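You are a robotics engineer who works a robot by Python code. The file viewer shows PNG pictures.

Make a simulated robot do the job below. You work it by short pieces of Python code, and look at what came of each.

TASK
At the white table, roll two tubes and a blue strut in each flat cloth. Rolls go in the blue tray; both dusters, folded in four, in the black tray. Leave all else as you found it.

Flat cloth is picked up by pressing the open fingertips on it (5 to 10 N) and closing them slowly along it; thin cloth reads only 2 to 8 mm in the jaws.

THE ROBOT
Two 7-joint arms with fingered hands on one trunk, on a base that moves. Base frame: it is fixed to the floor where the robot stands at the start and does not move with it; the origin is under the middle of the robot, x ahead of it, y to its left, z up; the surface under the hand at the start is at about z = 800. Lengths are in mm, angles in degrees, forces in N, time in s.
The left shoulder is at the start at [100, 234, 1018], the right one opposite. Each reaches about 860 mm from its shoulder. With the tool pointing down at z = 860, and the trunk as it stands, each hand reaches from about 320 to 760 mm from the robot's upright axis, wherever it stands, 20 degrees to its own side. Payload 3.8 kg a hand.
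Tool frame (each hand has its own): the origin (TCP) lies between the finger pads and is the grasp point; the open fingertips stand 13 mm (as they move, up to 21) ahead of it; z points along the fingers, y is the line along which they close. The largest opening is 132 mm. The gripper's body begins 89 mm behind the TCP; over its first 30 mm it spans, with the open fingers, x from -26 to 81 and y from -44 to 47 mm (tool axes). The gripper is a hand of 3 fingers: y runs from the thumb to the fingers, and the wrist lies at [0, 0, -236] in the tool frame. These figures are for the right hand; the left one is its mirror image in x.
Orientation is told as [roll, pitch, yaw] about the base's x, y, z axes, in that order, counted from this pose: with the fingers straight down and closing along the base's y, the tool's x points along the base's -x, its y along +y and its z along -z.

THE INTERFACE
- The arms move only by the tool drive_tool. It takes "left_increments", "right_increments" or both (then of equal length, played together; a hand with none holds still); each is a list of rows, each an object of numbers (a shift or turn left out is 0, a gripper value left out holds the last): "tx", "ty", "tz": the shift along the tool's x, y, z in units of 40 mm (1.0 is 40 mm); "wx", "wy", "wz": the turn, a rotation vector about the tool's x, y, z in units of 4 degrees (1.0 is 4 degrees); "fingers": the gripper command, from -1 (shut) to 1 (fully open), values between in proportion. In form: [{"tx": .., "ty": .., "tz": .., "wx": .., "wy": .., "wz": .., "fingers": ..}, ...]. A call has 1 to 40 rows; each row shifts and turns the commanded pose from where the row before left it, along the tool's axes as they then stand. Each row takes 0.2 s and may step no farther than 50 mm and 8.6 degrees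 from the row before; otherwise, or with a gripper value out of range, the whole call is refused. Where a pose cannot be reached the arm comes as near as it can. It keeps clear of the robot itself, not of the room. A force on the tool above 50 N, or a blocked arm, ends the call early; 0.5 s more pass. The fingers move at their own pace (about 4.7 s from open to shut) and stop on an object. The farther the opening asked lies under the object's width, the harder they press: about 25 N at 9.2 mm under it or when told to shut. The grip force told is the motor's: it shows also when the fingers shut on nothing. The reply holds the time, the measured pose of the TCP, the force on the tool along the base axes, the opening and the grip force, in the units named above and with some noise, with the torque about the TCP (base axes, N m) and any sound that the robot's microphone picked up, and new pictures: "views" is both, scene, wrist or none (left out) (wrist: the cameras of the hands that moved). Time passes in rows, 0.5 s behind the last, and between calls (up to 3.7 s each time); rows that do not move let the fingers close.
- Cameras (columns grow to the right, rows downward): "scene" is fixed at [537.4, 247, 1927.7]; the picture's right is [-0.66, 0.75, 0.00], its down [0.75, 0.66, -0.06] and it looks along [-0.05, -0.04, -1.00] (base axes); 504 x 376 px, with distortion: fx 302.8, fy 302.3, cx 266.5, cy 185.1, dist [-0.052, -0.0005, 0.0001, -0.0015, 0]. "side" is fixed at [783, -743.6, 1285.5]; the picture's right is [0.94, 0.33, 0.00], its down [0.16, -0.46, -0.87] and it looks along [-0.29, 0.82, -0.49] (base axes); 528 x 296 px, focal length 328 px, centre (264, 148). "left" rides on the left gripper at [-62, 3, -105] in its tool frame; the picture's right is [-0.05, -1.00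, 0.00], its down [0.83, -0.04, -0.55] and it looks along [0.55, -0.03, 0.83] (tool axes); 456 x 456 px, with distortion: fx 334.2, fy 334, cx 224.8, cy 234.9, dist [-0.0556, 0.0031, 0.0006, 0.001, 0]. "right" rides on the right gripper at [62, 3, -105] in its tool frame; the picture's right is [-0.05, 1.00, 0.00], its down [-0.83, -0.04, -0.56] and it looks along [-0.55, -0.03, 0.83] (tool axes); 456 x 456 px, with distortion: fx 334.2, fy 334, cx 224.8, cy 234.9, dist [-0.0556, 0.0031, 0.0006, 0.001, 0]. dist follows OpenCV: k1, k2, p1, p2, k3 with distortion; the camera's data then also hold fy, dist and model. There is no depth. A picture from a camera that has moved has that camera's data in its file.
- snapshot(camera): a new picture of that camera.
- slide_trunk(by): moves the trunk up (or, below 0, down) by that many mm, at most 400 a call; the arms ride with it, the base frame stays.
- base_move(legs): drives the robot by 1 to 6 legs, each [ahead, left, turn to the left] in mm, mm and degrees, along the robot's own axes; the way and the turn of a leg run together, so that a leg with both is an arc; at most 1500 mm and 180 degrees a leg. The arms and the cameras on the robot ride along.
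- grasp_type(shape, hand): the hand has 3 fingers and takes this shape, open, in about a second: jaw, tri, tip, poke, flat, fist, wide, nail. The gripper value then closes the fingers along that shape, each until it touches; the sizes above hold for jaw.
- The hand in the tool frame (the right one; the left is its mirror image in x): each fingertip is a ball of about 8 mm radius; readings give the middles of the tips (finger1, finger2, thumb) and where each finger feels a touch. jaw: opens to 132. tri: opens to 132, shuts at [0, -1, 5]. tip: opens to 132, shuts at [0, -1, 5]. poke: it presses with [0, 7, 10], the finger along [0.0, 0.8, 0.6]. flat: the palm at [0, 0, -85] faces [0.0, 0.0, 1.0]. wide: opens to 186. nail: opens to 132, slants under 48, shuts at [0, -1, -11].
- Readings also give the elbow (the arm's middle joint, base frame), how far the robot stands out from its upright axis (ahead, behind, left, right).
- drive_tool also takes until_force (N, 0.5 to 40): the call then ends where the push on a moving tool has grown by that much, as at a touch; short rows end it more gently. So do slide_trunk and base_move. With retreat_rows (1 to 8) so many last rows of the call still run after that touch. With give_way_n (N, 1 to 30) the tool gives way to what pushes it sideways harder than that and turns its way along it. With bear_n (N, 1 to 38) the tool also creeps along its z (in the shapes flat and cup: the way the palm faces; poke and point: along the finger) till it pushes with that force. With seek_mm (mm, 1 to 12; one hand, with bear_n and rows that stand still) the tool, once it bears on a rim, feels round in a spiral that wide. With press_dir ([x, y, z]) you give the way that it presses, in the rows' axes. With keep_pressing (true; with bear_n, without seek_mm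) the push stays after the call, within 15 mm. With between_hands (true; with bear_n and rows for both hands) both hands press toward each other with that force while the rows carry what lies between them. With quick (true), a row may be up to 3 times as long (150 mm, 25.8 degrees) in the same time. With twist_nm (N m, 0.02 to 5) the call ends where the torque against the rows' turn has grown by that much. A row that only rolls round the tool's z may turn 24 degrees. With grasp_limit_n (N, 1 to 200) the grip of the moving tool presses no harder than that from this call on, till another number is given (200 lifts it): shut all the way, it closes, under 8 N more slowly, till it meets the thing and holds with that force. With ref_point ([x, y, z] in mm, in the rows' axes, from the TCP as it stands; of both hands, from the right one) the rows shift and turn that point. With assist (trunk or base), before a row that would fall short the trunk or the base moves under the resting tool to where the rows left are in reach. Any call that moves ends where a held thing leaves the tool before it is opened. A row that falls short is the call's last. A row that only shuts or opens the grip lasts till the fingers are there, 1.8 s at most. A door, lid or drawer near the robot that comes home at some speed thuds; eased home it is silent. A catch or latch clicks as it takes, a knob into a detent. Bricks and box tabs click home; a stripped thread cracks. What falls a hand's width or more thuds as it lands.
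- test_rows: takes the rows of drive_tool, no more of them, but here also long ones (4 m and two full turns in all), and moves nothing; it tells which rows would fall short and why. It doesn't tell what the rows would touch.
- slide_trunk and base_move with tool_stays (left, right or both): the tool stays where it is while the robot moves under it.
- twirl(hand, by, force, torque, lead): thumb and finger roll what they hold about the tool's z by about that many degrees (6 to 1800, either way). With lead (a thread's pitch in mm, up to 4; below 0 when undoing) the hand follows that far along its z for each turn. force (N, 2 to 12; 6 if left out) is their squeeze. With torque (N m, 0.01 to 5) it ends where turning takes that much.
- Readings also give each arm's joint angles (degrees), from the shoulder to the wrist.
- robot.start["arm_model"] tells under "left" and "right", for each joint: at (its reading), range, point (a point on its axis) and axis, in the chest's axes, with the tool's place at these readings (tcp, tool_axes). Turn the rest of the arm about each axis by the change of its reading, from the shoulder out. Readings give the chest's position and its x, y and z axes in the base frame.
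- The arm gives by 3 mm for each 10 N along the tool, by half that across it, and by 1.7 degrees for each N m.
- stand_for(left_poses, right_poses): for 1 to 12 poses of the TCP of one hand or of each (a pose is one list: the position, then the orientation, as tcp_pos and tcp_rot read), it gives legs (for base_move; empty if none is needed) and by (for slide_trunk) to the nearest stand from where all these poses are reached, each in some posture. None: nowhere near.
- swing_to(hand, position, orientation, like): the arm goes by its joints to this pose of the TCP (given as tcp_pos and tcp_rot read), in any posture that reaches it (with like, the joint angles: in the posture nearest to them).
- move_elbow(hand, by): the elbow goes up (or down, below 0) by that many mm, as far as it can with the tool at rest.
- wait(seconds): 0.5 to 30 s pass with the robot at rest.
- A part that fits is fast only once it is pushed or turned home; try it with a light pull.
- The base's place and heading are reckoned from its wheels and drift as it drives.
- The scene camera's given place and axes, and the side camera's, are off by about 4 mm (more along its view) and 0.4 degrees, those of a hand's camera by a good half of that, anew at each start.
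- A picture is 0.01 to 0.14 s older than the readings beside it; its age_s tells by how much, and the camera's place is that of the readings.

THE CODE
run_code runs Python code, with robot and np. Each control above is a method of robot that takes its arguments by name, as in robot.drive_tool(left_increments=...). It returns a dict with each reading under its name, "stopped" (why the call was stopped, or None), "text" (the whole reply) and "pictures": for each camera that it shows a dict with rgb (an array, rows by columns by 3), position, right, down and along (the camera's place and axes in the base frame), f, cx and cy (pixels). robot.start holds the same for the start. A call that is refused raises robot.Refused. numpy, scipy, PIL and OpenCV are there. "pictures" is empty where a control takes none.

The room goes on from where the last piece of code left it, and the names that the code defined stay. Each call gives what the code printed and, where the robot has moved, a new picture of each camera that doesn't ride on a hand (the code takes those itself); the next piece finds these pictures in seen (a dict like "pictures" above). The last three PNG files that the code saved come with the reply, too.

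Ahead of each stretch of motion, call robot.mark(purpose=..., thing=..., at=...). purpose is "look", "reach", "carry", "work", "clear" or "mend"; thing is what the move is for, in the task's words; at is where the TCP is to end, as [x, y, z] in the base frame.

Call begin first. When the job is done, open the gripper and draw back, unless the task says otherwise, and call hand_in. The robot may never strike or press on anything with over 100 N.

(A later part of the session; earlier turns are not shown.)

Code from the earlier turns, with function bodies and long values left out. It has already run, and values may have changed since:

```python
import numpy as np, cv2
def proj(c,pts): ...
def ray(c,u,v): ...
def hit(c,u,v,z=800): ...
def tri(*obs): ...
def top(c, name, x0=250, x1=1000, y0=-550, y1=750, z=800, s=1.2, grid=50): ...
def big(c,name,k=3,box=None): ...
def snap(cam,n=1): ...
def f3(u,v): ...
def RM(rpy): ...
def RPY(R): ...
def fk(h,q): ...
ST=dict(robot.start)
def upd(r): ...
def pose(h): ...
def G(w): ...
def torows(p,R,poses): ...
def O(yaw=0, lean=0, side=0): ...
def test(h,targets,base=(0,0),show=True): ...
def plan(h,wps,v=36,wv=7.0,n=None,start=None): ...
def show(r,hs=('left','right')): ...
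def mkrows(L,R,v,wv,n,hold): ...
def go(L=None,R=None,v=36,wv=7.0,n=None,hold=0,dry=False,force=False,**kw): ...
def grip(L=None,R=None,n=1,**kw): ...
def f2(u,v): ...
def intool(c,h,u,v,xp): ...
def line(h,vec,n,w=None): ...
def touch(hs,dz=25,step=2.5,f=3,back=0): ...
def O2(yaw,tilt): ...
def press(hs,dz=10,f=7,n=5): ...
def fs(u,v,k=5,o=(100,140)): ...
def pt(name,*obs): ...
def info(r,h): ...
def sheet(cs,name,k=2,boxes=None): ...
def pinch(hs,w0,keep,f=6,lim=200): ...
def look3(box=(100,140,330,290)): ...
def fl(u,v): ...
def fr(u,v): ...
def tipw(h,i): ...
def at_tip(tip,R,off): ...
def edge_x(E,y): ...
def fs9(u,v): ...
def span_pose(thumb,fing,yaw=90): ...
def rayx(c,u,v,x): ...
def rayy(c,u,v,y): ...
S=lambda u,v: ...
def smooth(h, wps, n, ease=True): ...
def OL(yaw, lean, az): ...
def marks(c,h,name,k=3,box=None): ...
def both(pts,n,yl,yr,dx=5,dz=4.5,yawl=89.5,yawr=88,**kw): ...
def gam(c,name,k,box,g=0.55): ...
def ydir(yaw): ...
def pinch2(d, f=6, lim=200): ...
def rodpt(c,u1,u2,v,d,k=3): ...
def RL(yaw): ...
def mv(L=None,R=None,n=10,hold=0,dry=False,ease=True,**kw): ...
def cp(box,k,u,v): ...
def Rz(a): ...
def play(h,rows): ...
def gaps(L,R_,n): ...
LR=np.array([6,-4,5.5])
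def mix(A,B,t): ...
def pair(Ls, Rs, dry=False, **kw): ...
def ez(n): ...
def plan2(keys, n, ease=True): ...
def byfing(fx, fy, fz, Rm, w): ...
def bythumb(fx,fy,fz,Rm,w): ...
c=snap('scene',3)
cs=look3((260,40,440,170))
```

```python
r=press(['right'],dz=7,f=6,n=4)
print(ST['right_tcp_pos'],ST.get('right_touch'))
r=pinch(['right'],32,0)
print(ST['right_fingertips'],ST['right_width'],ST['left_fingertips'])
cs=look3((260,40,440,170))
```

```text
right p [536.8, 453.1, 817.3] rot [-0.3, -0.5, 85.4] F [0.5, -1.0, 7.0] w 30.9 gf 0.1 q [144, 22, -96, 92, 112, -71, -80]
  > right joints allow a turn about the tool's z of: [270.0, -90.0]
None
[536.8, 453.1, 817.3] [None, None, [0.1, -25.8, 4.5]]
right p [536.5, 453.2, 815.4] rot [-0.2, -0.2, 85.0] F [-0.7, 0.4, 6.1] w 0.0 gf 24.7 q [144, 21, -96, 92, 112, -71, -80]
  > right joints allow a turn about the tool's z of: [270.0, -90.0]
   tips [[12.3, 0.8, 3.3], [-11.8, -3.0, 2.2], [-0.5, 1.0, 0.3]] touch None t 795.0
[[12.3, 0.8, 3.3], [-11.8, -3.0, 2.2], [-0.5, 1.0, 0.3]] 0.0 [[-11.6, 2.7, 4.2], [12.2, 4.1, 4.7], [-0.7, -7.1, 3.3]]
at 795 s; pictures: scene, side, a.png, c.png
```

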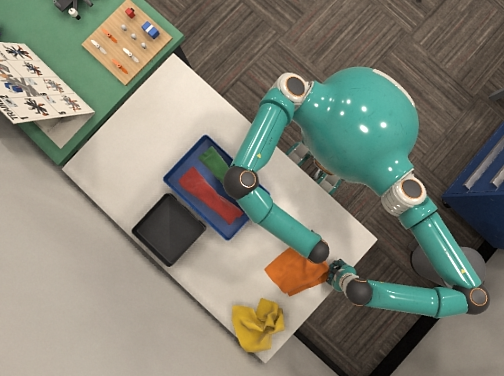

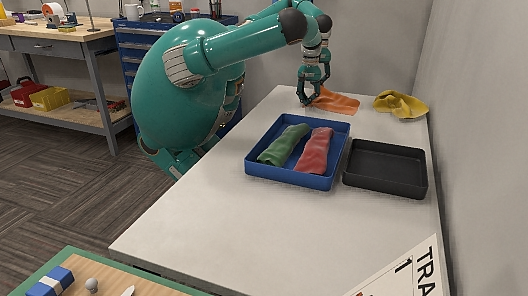

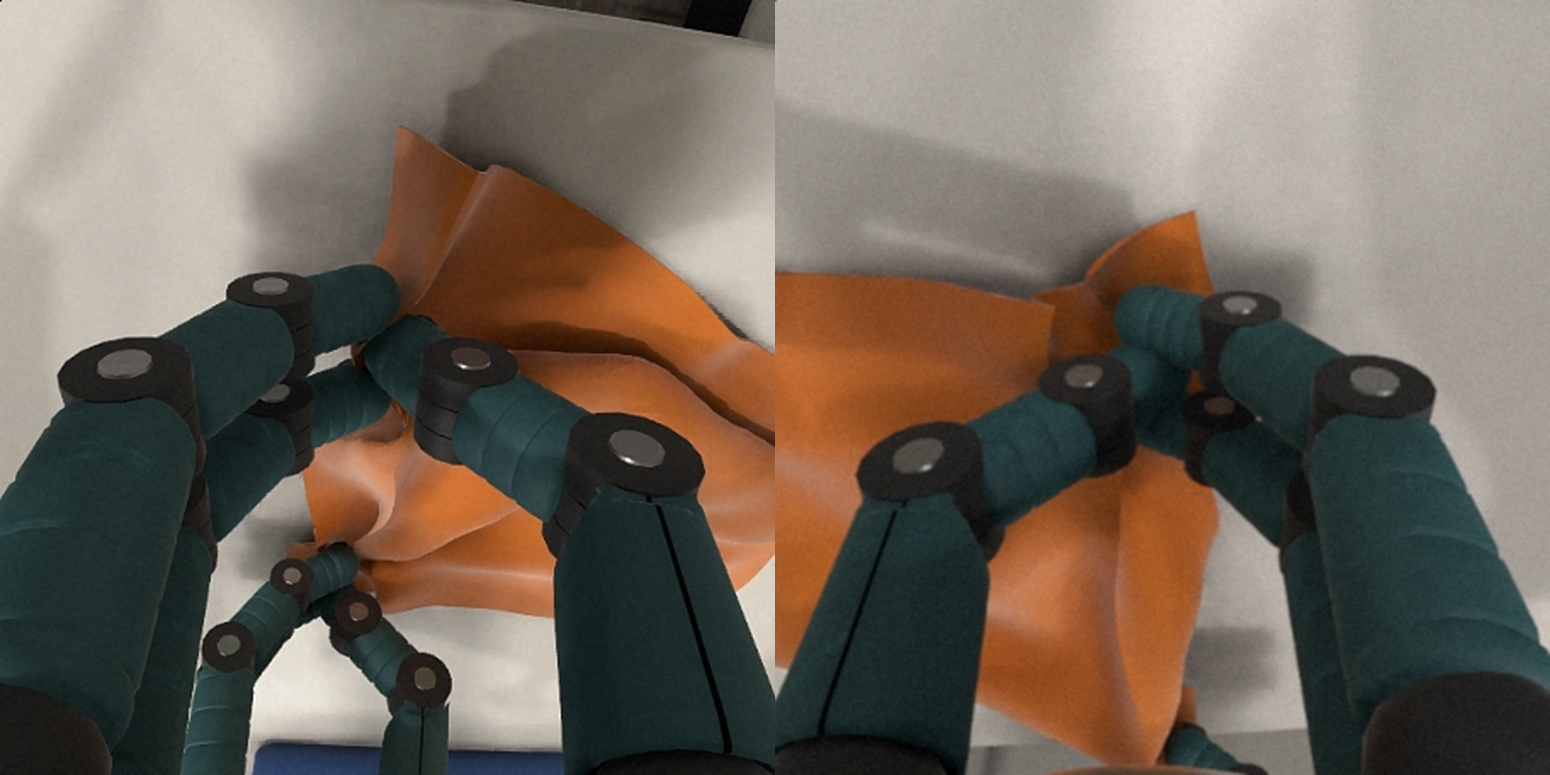

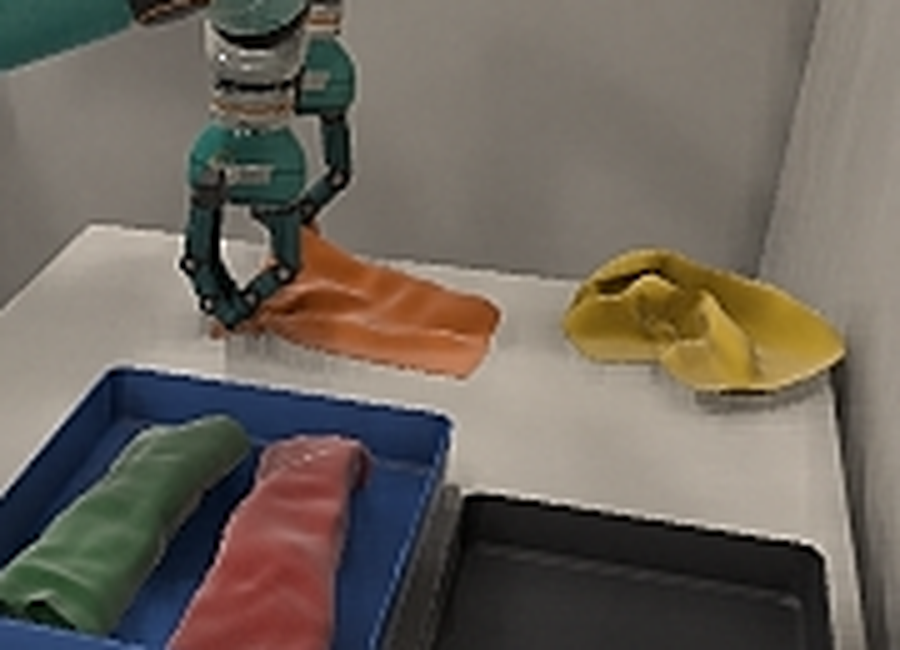

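```python
p,Rm=pose('right')
r=mv(R=[(p+np.array([0,0,20.]),O(86,0))],n=4)
print(ST['right_fingertips'])
cs=look3((260,40,440,170))
```

```text
right p [536.5, 452.6, 832.6] rot [-0.2, -0.2, 86.0] F [0.4, 0.2, -0.5] w 0.0 gf 16.1 q [145, 22, -94, 92, 113, -73, -81]
  > right joints allow a turn about the tool's z of: [270.0, -90.0]
[[11.7, 2.0, 3.8], [-11.8, -3.0, 2.2], [-0.5, 1.0, 0.3]]
at 797 s; pictures: scene, side, a.png, c.png
```

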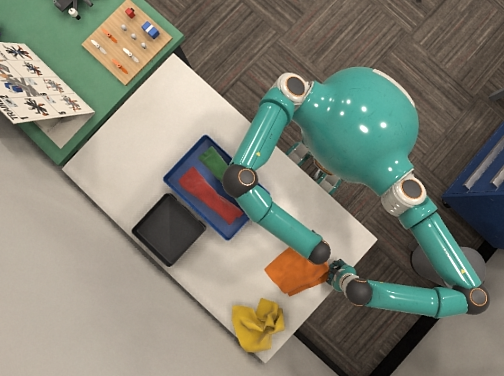

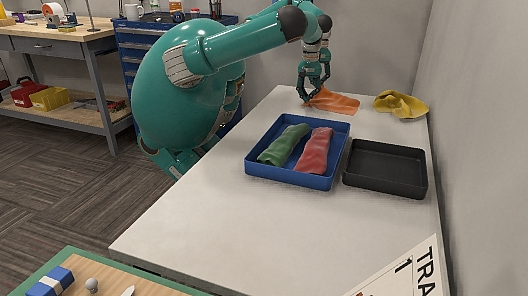

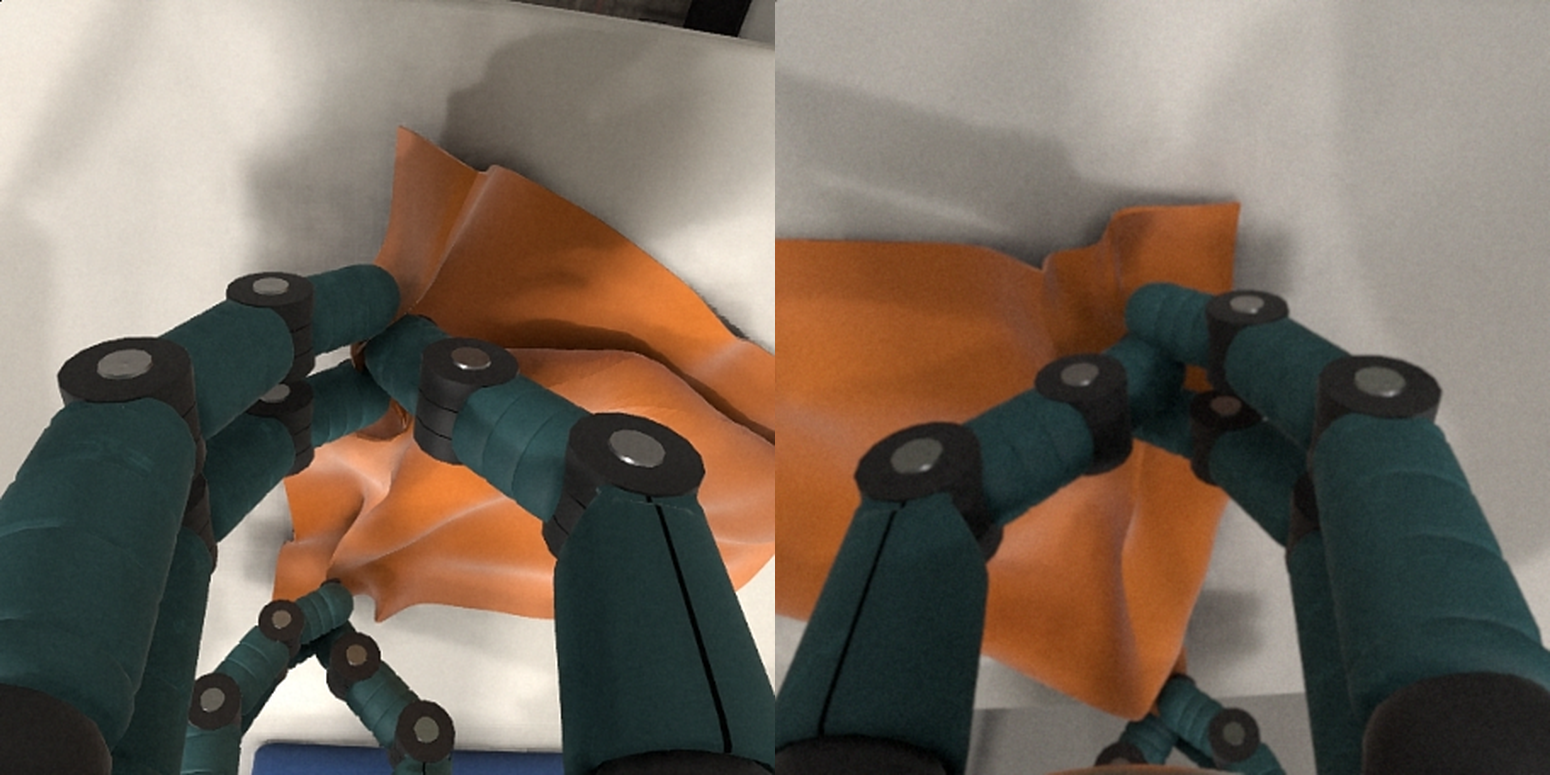

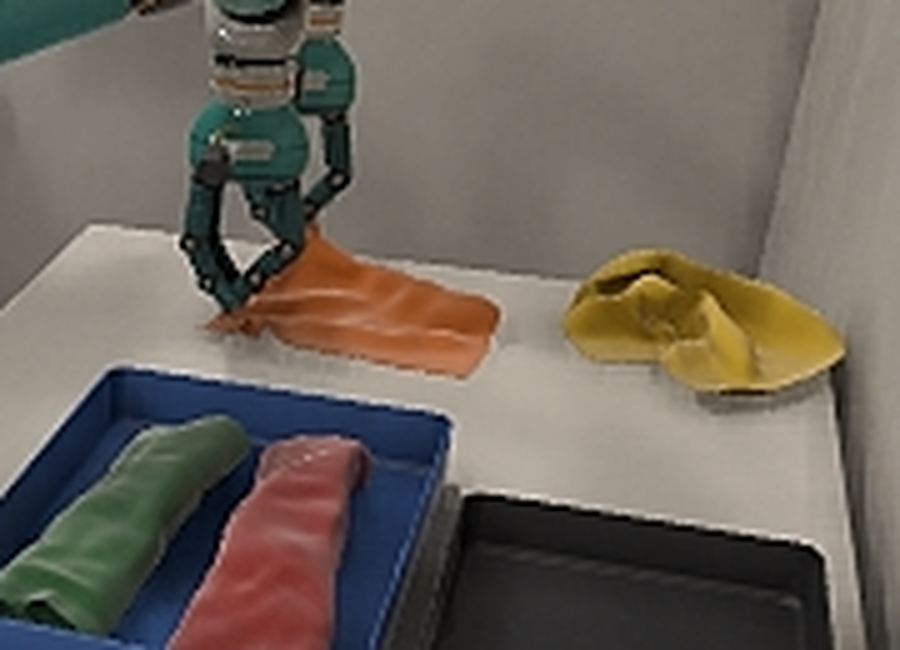

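```python
robot.mark(purpose="mend", thing="orange duster", at=[543,453,817])
p,Rm=pose('right')
r=mv(R=[(p+np.array([5,0,-3.]),O(86,0),40)],n=4,hold=3)
cs=look3((260,40,440,170))
top(cs[1],'b.png',470,640,390,560,806,6,10)
print([tipw('right',i) for i in range(3)])
```

```text
right p [542.2, 453.1, 829.6] rot [0.2, 0.1, 86.0] F [0.0, -0.2, -0.5] w 39.7 gf 0.0 q [145, 22, -94, 90, 113, -73, -82]
  > right joints allow a turn about the tool's z of: [270.0, -90.0]
[array([512.28928633, 442.85017478, 823.1230956 ]), array([514.54838279, 466.55045549, 823.17946164]), array([572.25781921, 450.18989226, 825.9960054 ])]
at 800 s; pictures: scene, side, a.png, c.png, b.png
```

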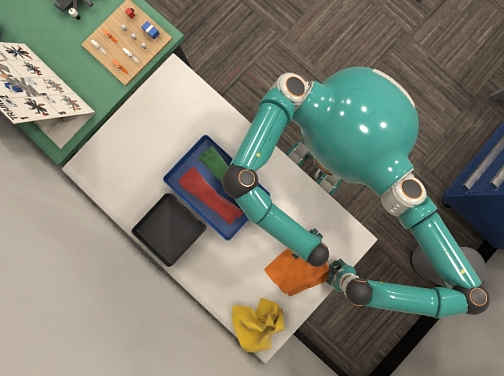

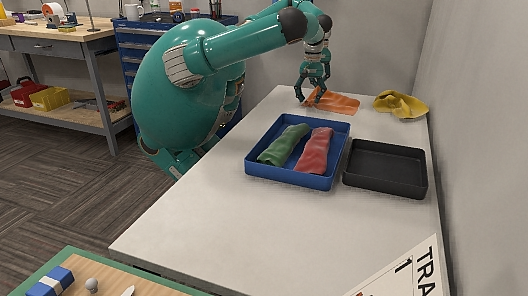

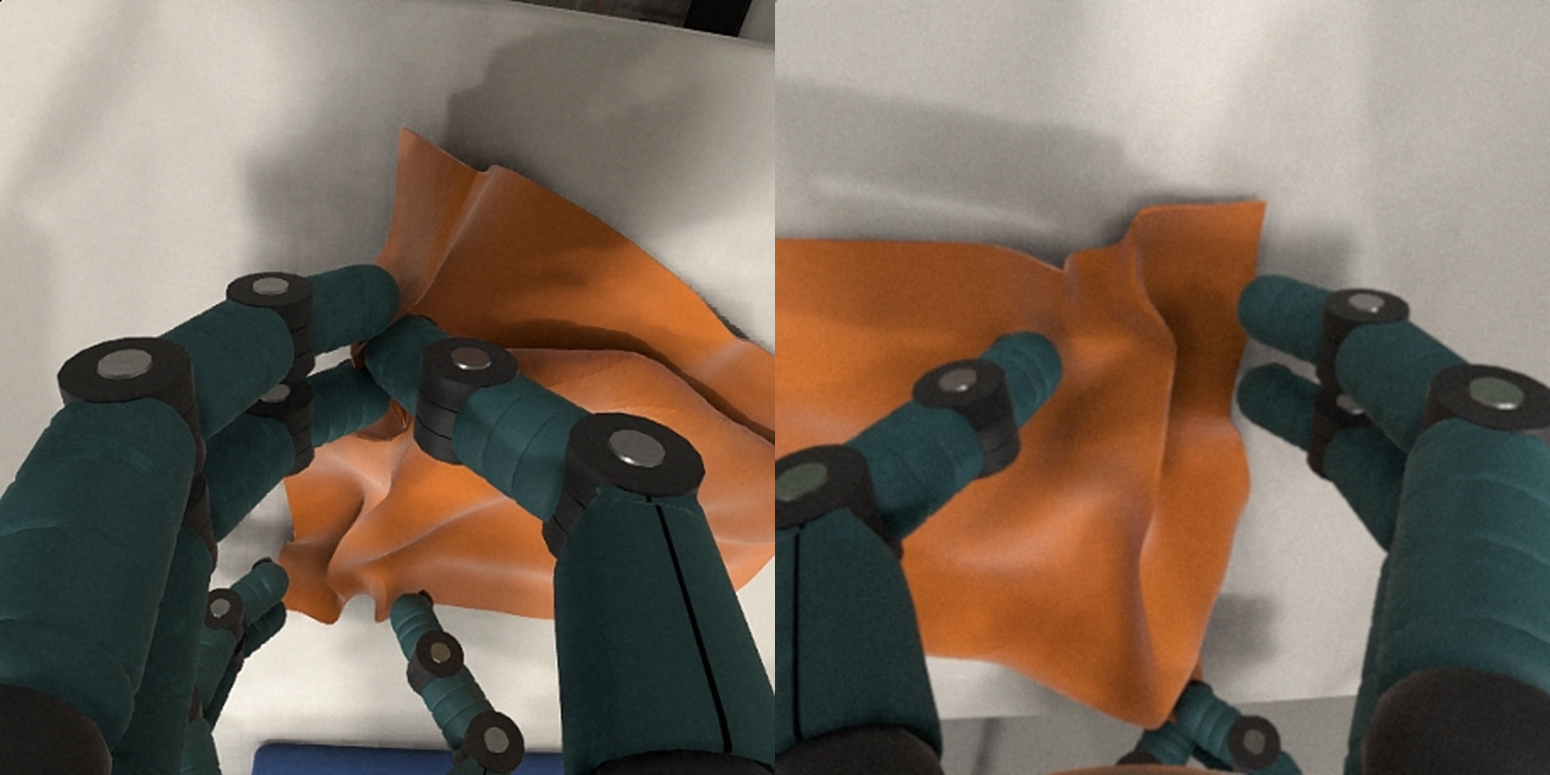

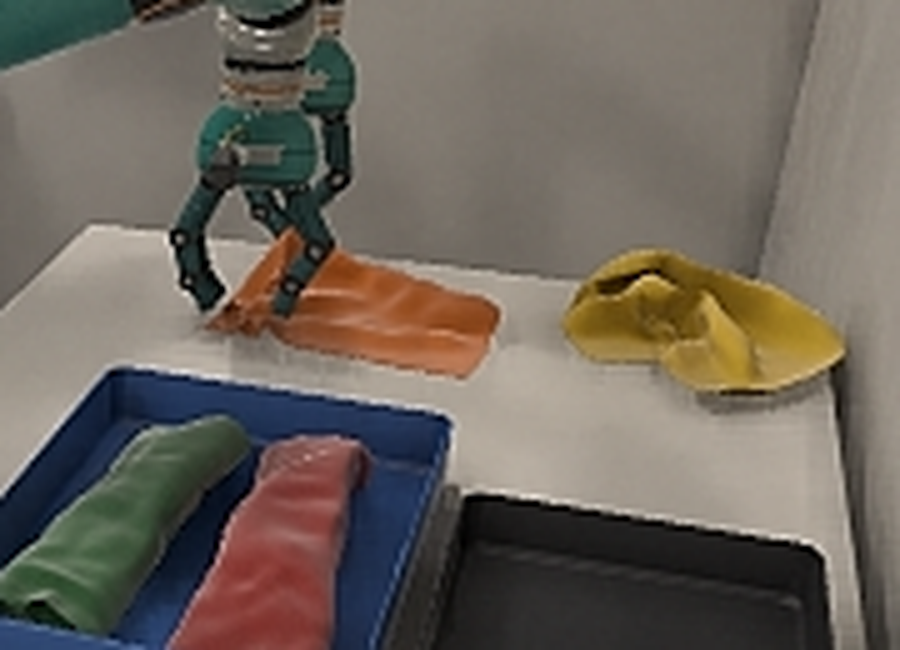

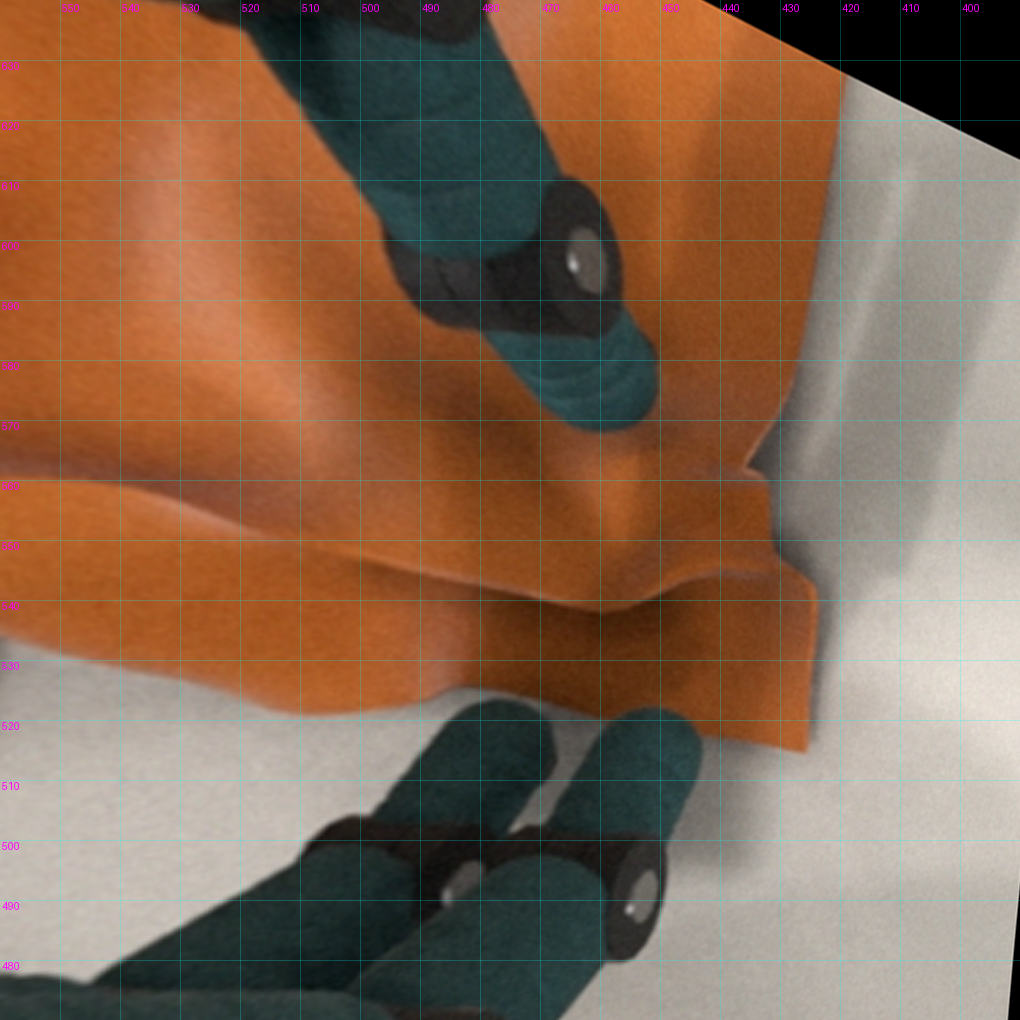

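```python
a=byfing(524,455,817,O(80,13),38); b=byfing(524,455,809.5,O(80,13),38); print(a)
r=mv(R=[a],n=4)
r=mv(R=[b],n=4,until_force=2.5)
print([tipw('right',i) for i in range(3)], ST.get('right_touch'))
cs=look3((260,40,440,170))
```

```text
(array([549.26334257, 450.22467511, 827.96402274]), array([[-0.16919759, -0.95956719,  0.22495105],
       [-0.98480775,  0.17364818,  0.        ],
       [-0.03906234, -0.22153354, -0.97437006]]), 38)
right p [549.1, 449.8, 827.9] rot [-12.8, -2.1, 80.6] F [0.2, 0.3, -0.5] w 37.6 gf 0.0 q [151, 21, -99, 99, 103, -68, -65]
  > right joints allow a turn about the tool's z of: [240.0, -110.0]
STOPPED stopped in row 4 (right hand): the force on the tool changed by as much as was asked; the commanded pose now lies on the row's line, as far along as the tool got
right p [548.5, 450.4, 823.4] rot [-12.7, -2.0, 80.1] F [0.5, 0.1, -0.1] w 37.8 gf 0.1 q [151, 20, -99, 99, 103, -68, -64]
  > right joints allow a turn about the tool's z of: [240.0, -110.0]
  > stopped in row 4 (right hand): the force on the tool changed by as much as was asked; the commanded pose now lies on the row's line, as far along as the tool got
[array([521.2567596 , 443.76237524, 812.39283008]), array([526.0415151 , 467.42964841, 811.73991719]), array([576.24381484, 445.37664266, 825.64869279])] [None, None, [0.1, -25.8, 4.5]]
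at 809 s; pictures: scene, side, a.png, c.png
```

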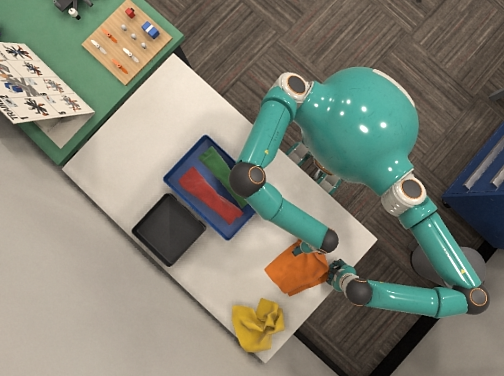

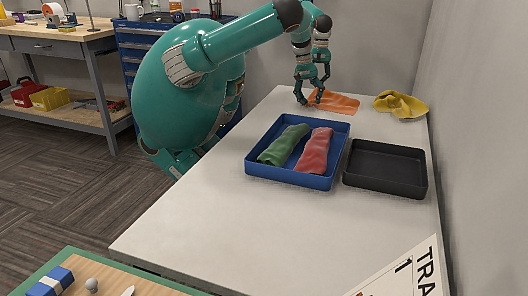

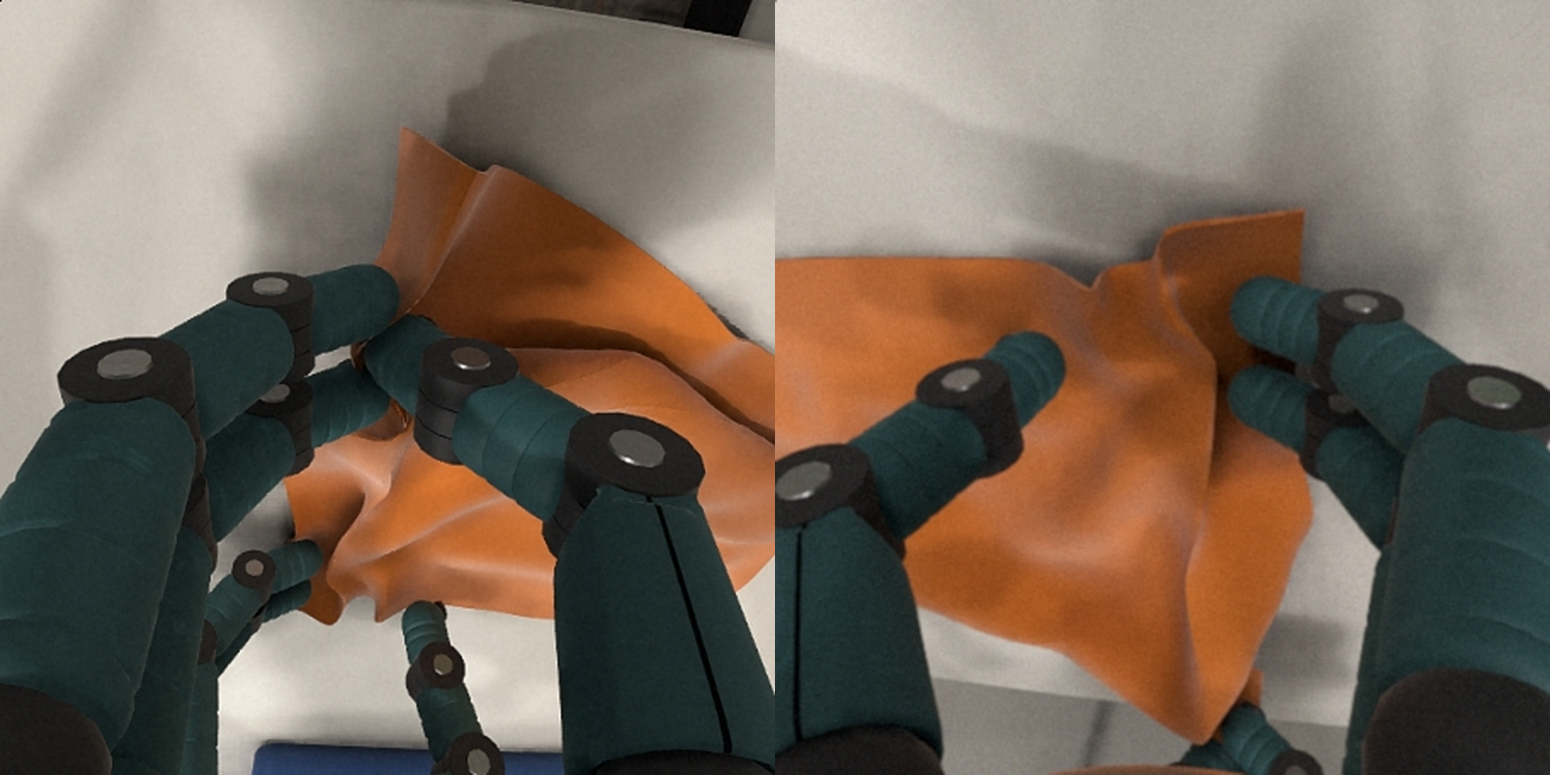

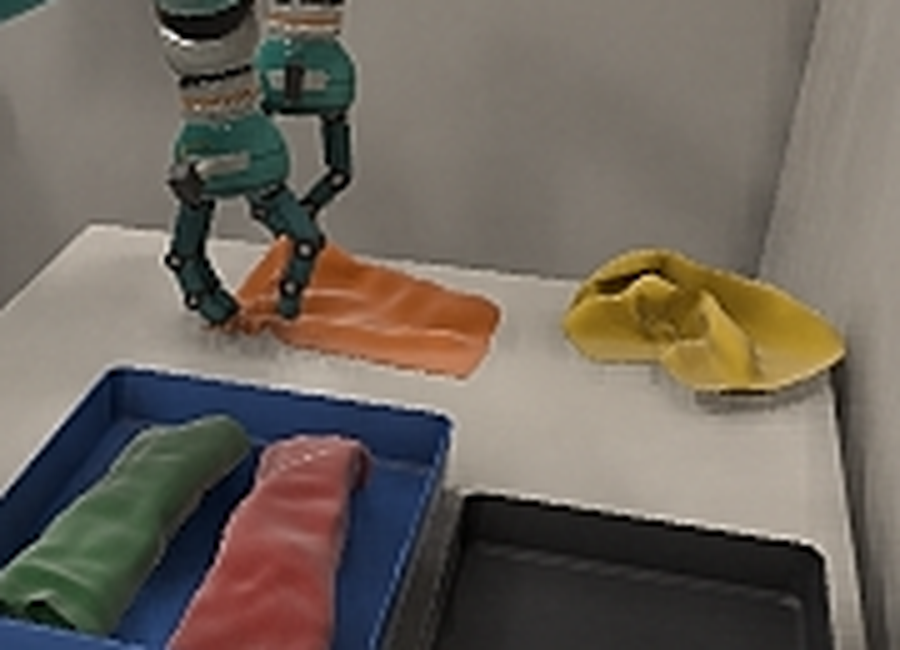

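```python
a=byfing(523,455.5,810.5,O(80,13),38); b=byfing(495,459,810.5,O(78,11),38)
r=mv(R=[a],n=1)
r=mv(R=[b],n=7)
print([tipw('right',i) for i in range(3)])
cs=look3((260,40,440,170))
top(cs[1],'b.png',460,630,390,560,806,6,10)
```

```text
right p [548.0, 450.5, 823.1] rot [-12.9, -2.4, 80.1] F [-0.1, -0.3, 2.7] w 37.8 gf 0.1 q [151, 21, -99, 99, 102, -67, -64]
  > right joints allow a turn about the tool's z of: [240.0, -110.0]
right p [521.8, 453.2, 821.4] rot [-10.7, -2.4, 78.2] F [1.9, -0.5, 7.1] w 38.2 gf 0.0 q [151, 20, -98, 101, 104, -68, -59]
  > right joints allow a turn about the tool's z of: [240.0, -110.0]
[array([495.31468784, 446.99511051, 811.3661779 ]), array([499.46390285, 470.36369288, 811.30810172]), array([549.42741351, 447.27200952, 822.66291404])]
at 816 s; pictures: scene, side, a.png, c.png, b.png
```

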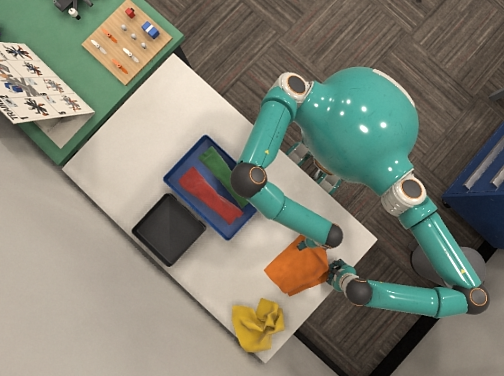

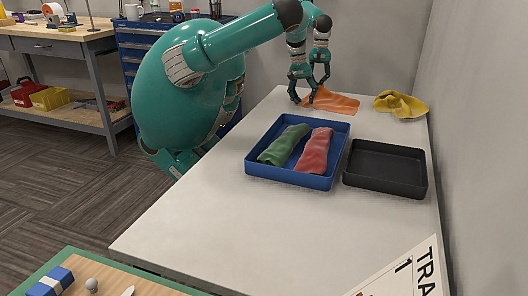

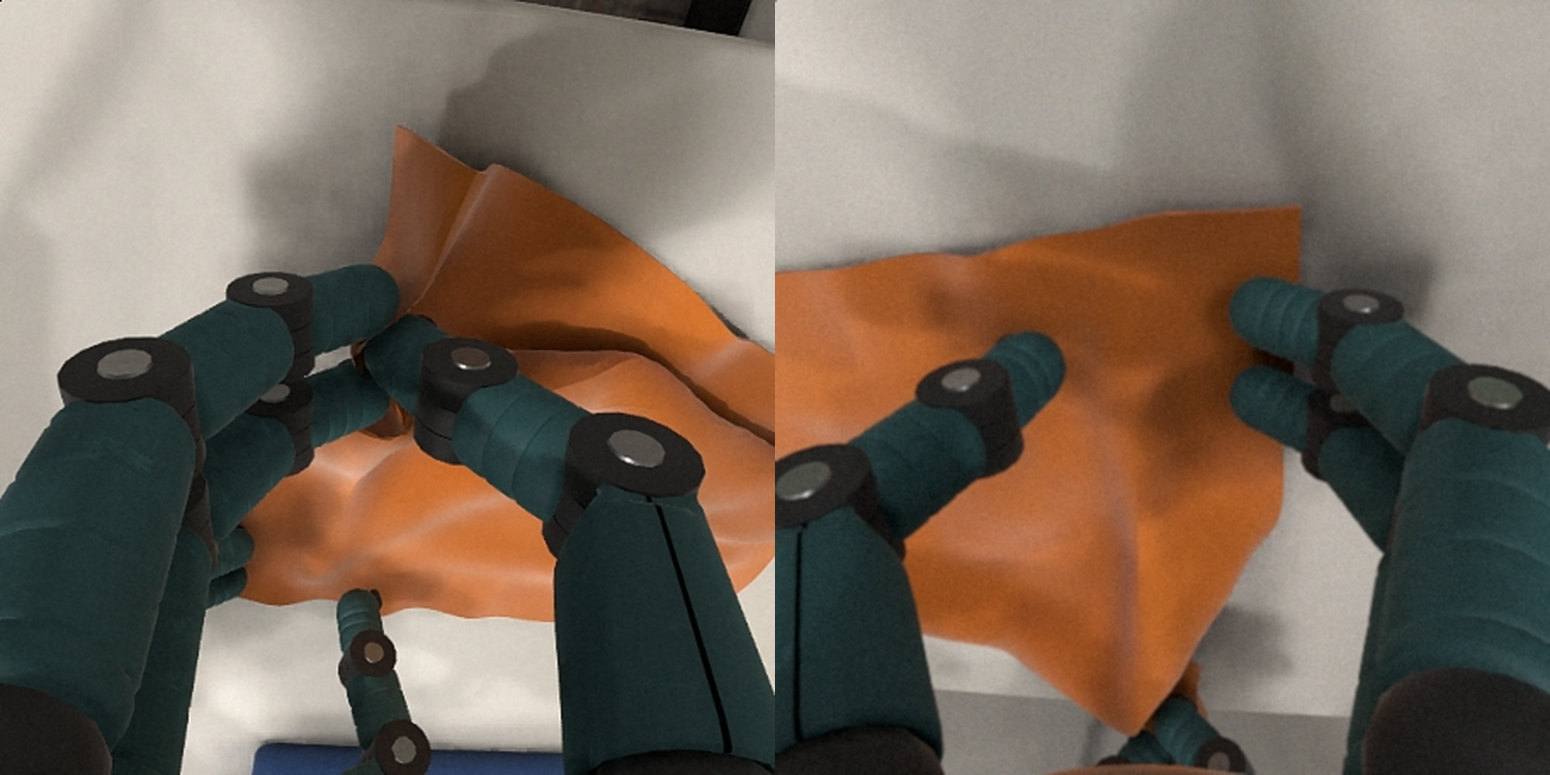

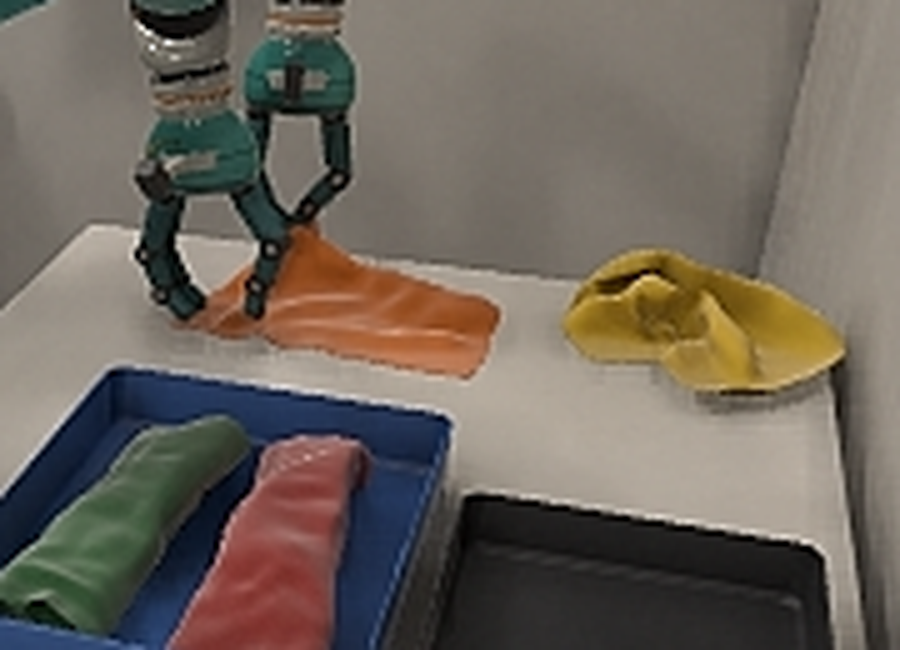

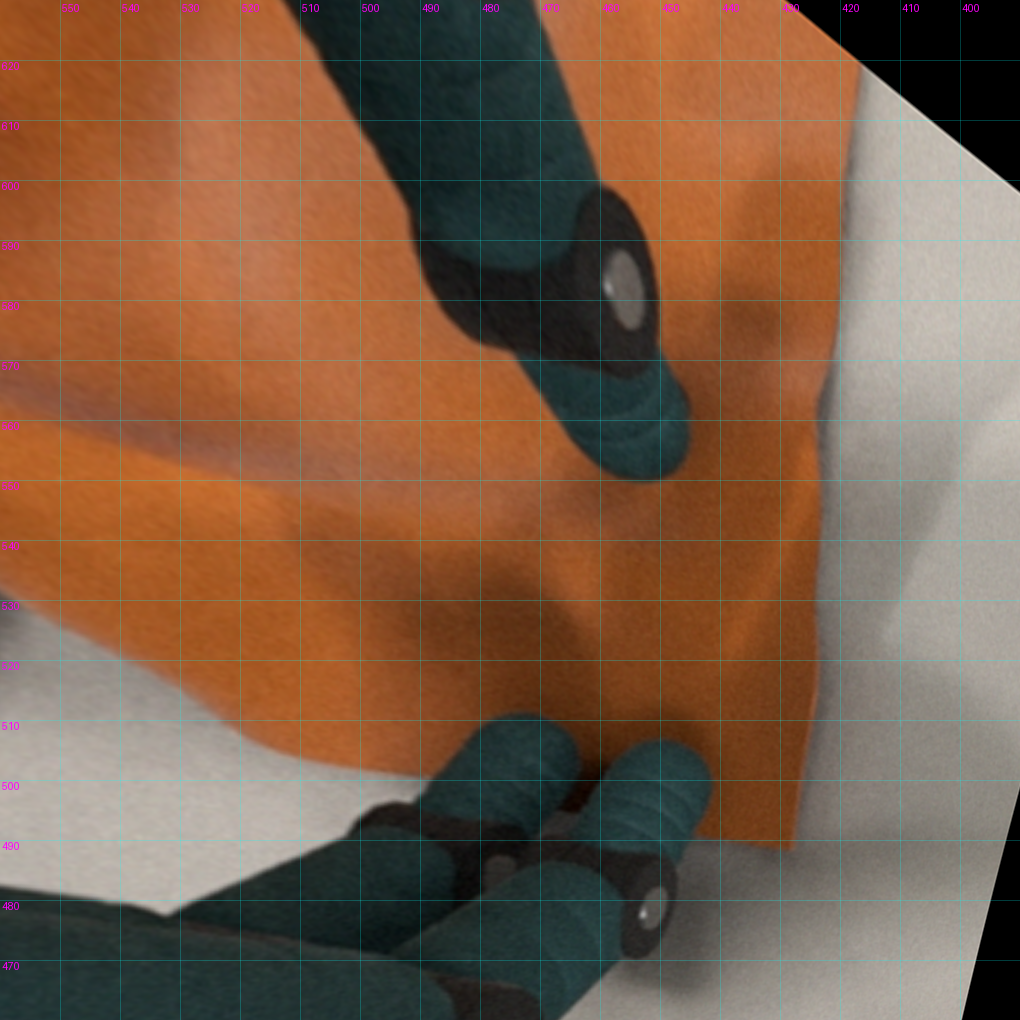

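```python
a=byfing(497.3,458.8,811.3,O(80,-2),38)
r=mv(R=[a],n=4)
print([tipw('right',i) for i in range(3)])
r=press(['right'],dz=1,f=6,n=2)
r=pinch(['right'],38,-1)
cs=look3((260,40,440,170))
```

```text
right p [524.7, 454.1, 817.7] rot [1.7, 0.2, 80.0] F [1.3, -1.1, 10.9] w 38.9 gf 0.0 q [144, 21, -95, 92, 114, -72, -74]
  > right joints allow a turn about the tool's z of: [270.0, -100.0]
[array([492.01016493, 447.95823232, 810.56113644]), array([500.91994592, 470.87002728, 813.63610868]), array([552.12532648, 449.14551693, 812.87148421])]
right p [524.7, 453.9, 818.0] rot [1.4, 0.2, 80.1] F [1.1, 0.3, 6.4] w 36.8 gf 0.1 q [144, 21, -95, 93, 113, -71, -74]
  > right joints allow a turn about the tool's z of: [270.0, -100.0]
None
right p [540.7, 451.8, 817.9] rot [1.8, 0.1, 80.1] F [0.1, 0.6, 6.2] w 0.0 gf 25.0 q [143, 22, -94, 90, 113, -72, -77]
  > right joints allow a turn about the tool's z of: [270.0, -100.0]
   tips [[12.5, 4.2, 5.0], [-12.2, 4.4, 6.1], [0.6, -7.3, 3.6]] touch None t 821.4
at 821 s; pictures: scene, side, a.png, c.png
```

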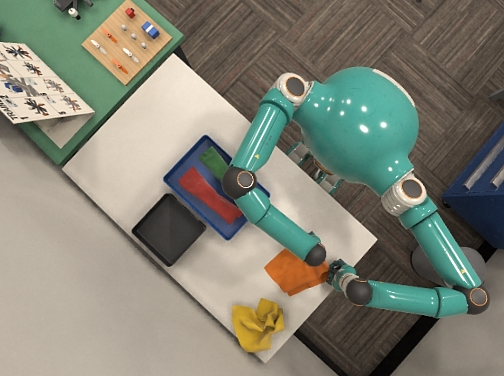

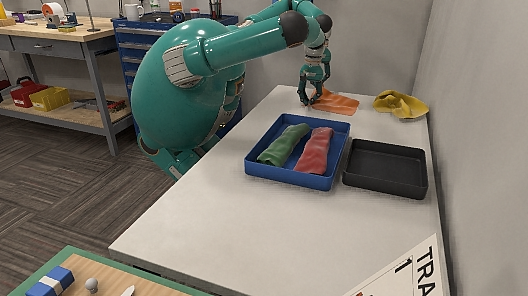

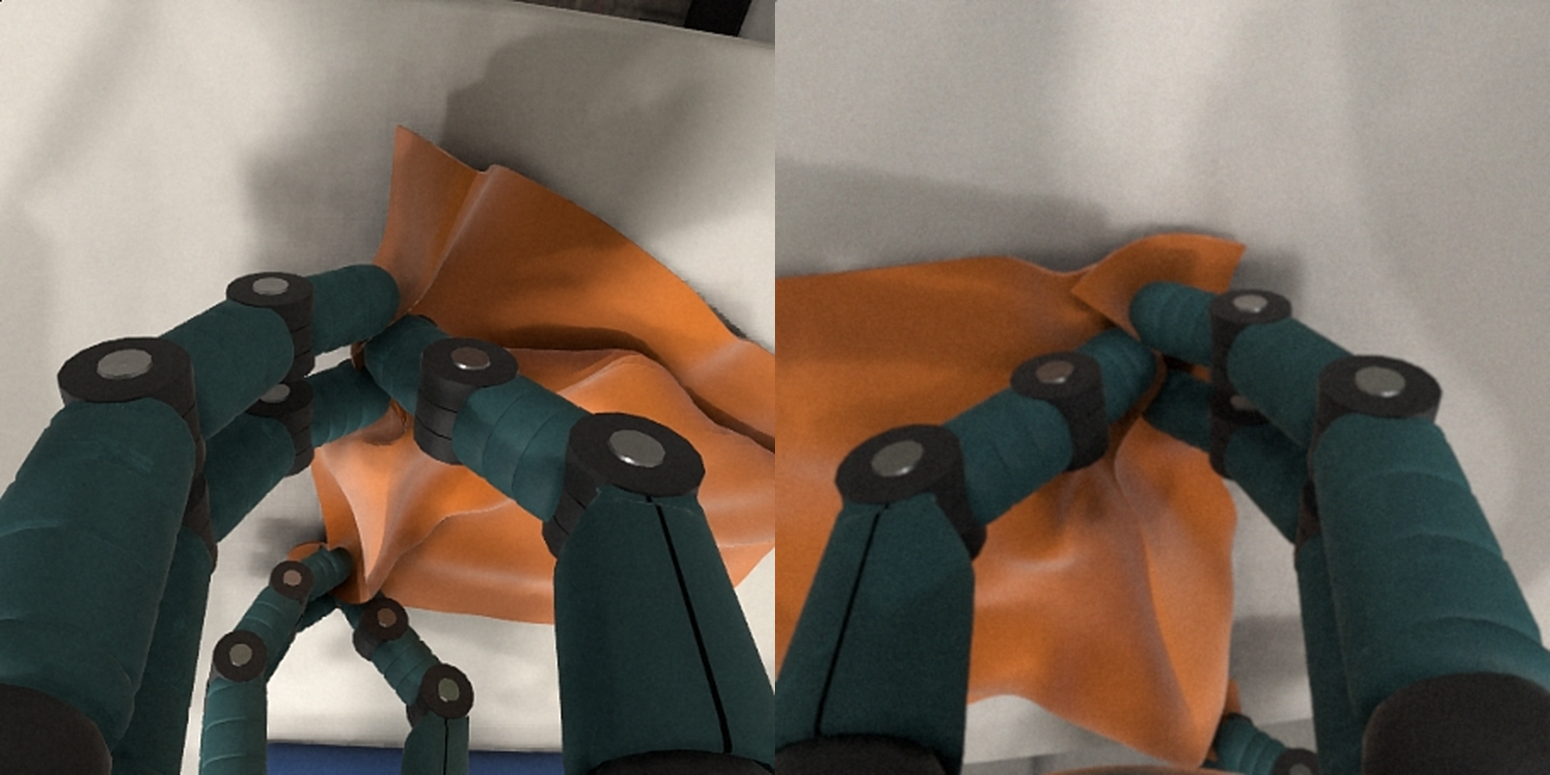

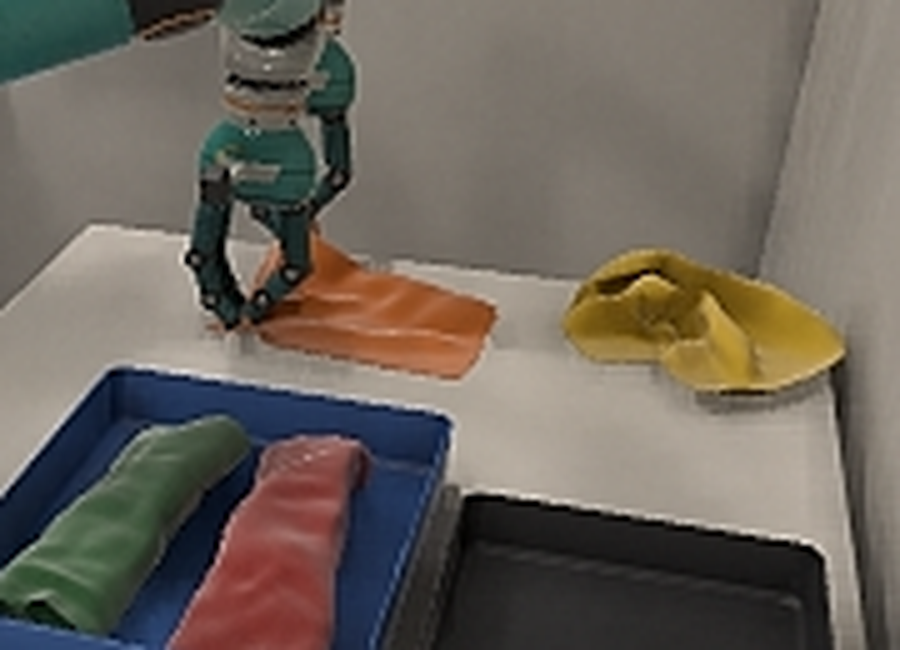

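```python
robot.mark(purpose="work", thing="orange duster", at=[530,505,1030])
L=[(np.array([548,575,875.]),O(91,3,-5)),(np.array([555,540,950.]),O(90,8,-5)),(np.array([535,508,1030.]),O(90,16,-5))]
R=[(np.array([546,436,872.])+LR,O(86,3,4)),(np.array([555,397,950.])+LR,O(90,8,5)),(np.array([535,364,1030.])+LR,O(90,16,5))]
print(test('left',L,base=(140.4,313.2)), test('right',R,base=(140.4,313.2)))
r=mv(L=L,R=R,n=20,hold=3)
print(ST['left_fingertips'],ST['right_fingertips'])
cs=look3((240,0,400,140))
```

```text
left hand would fall short: row 3 (row 3: the arm would meet the other arm; short by 4.0 mm and 0.0 degrees; the last pose is in reach with the trunk moved by -50.0 mm; with assist the robot looks for a place from which the rows are in reach) every row is in reach
left p [535.1, 507.8, 1029.7] rot [-16.0, 5.1, 89.7] F [-0.3, 0.4, 0.3] w 0.0 gf 24.8 q [151, 90, -74, 128, -62, 94, 75]
right p [541.0, 360.5, 1032.7] rot [-15.7, -4.7, 89.8] F [0.8, 0.0, -0.3] w 0.0 gf 24.8 q [154, 45, -73, 107, 111, -92, -80]
  > left joints allow a turn about the tool's z of: [250.0, -100.0]
  > right joints allow a turn about the tool's z of: [260.0, -90.0]
[[-11.6, 2.7, 4.2], [12.2, 4.1, 4.7], [-0.7, -7.1, 3.3]] [[12.5, 4.2, 5.0], [-12.2, 4.4, 6.1], [0.0, -6.1, 3.8]]
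at 828 s; pictures: scene, side, a.png, c.png
```

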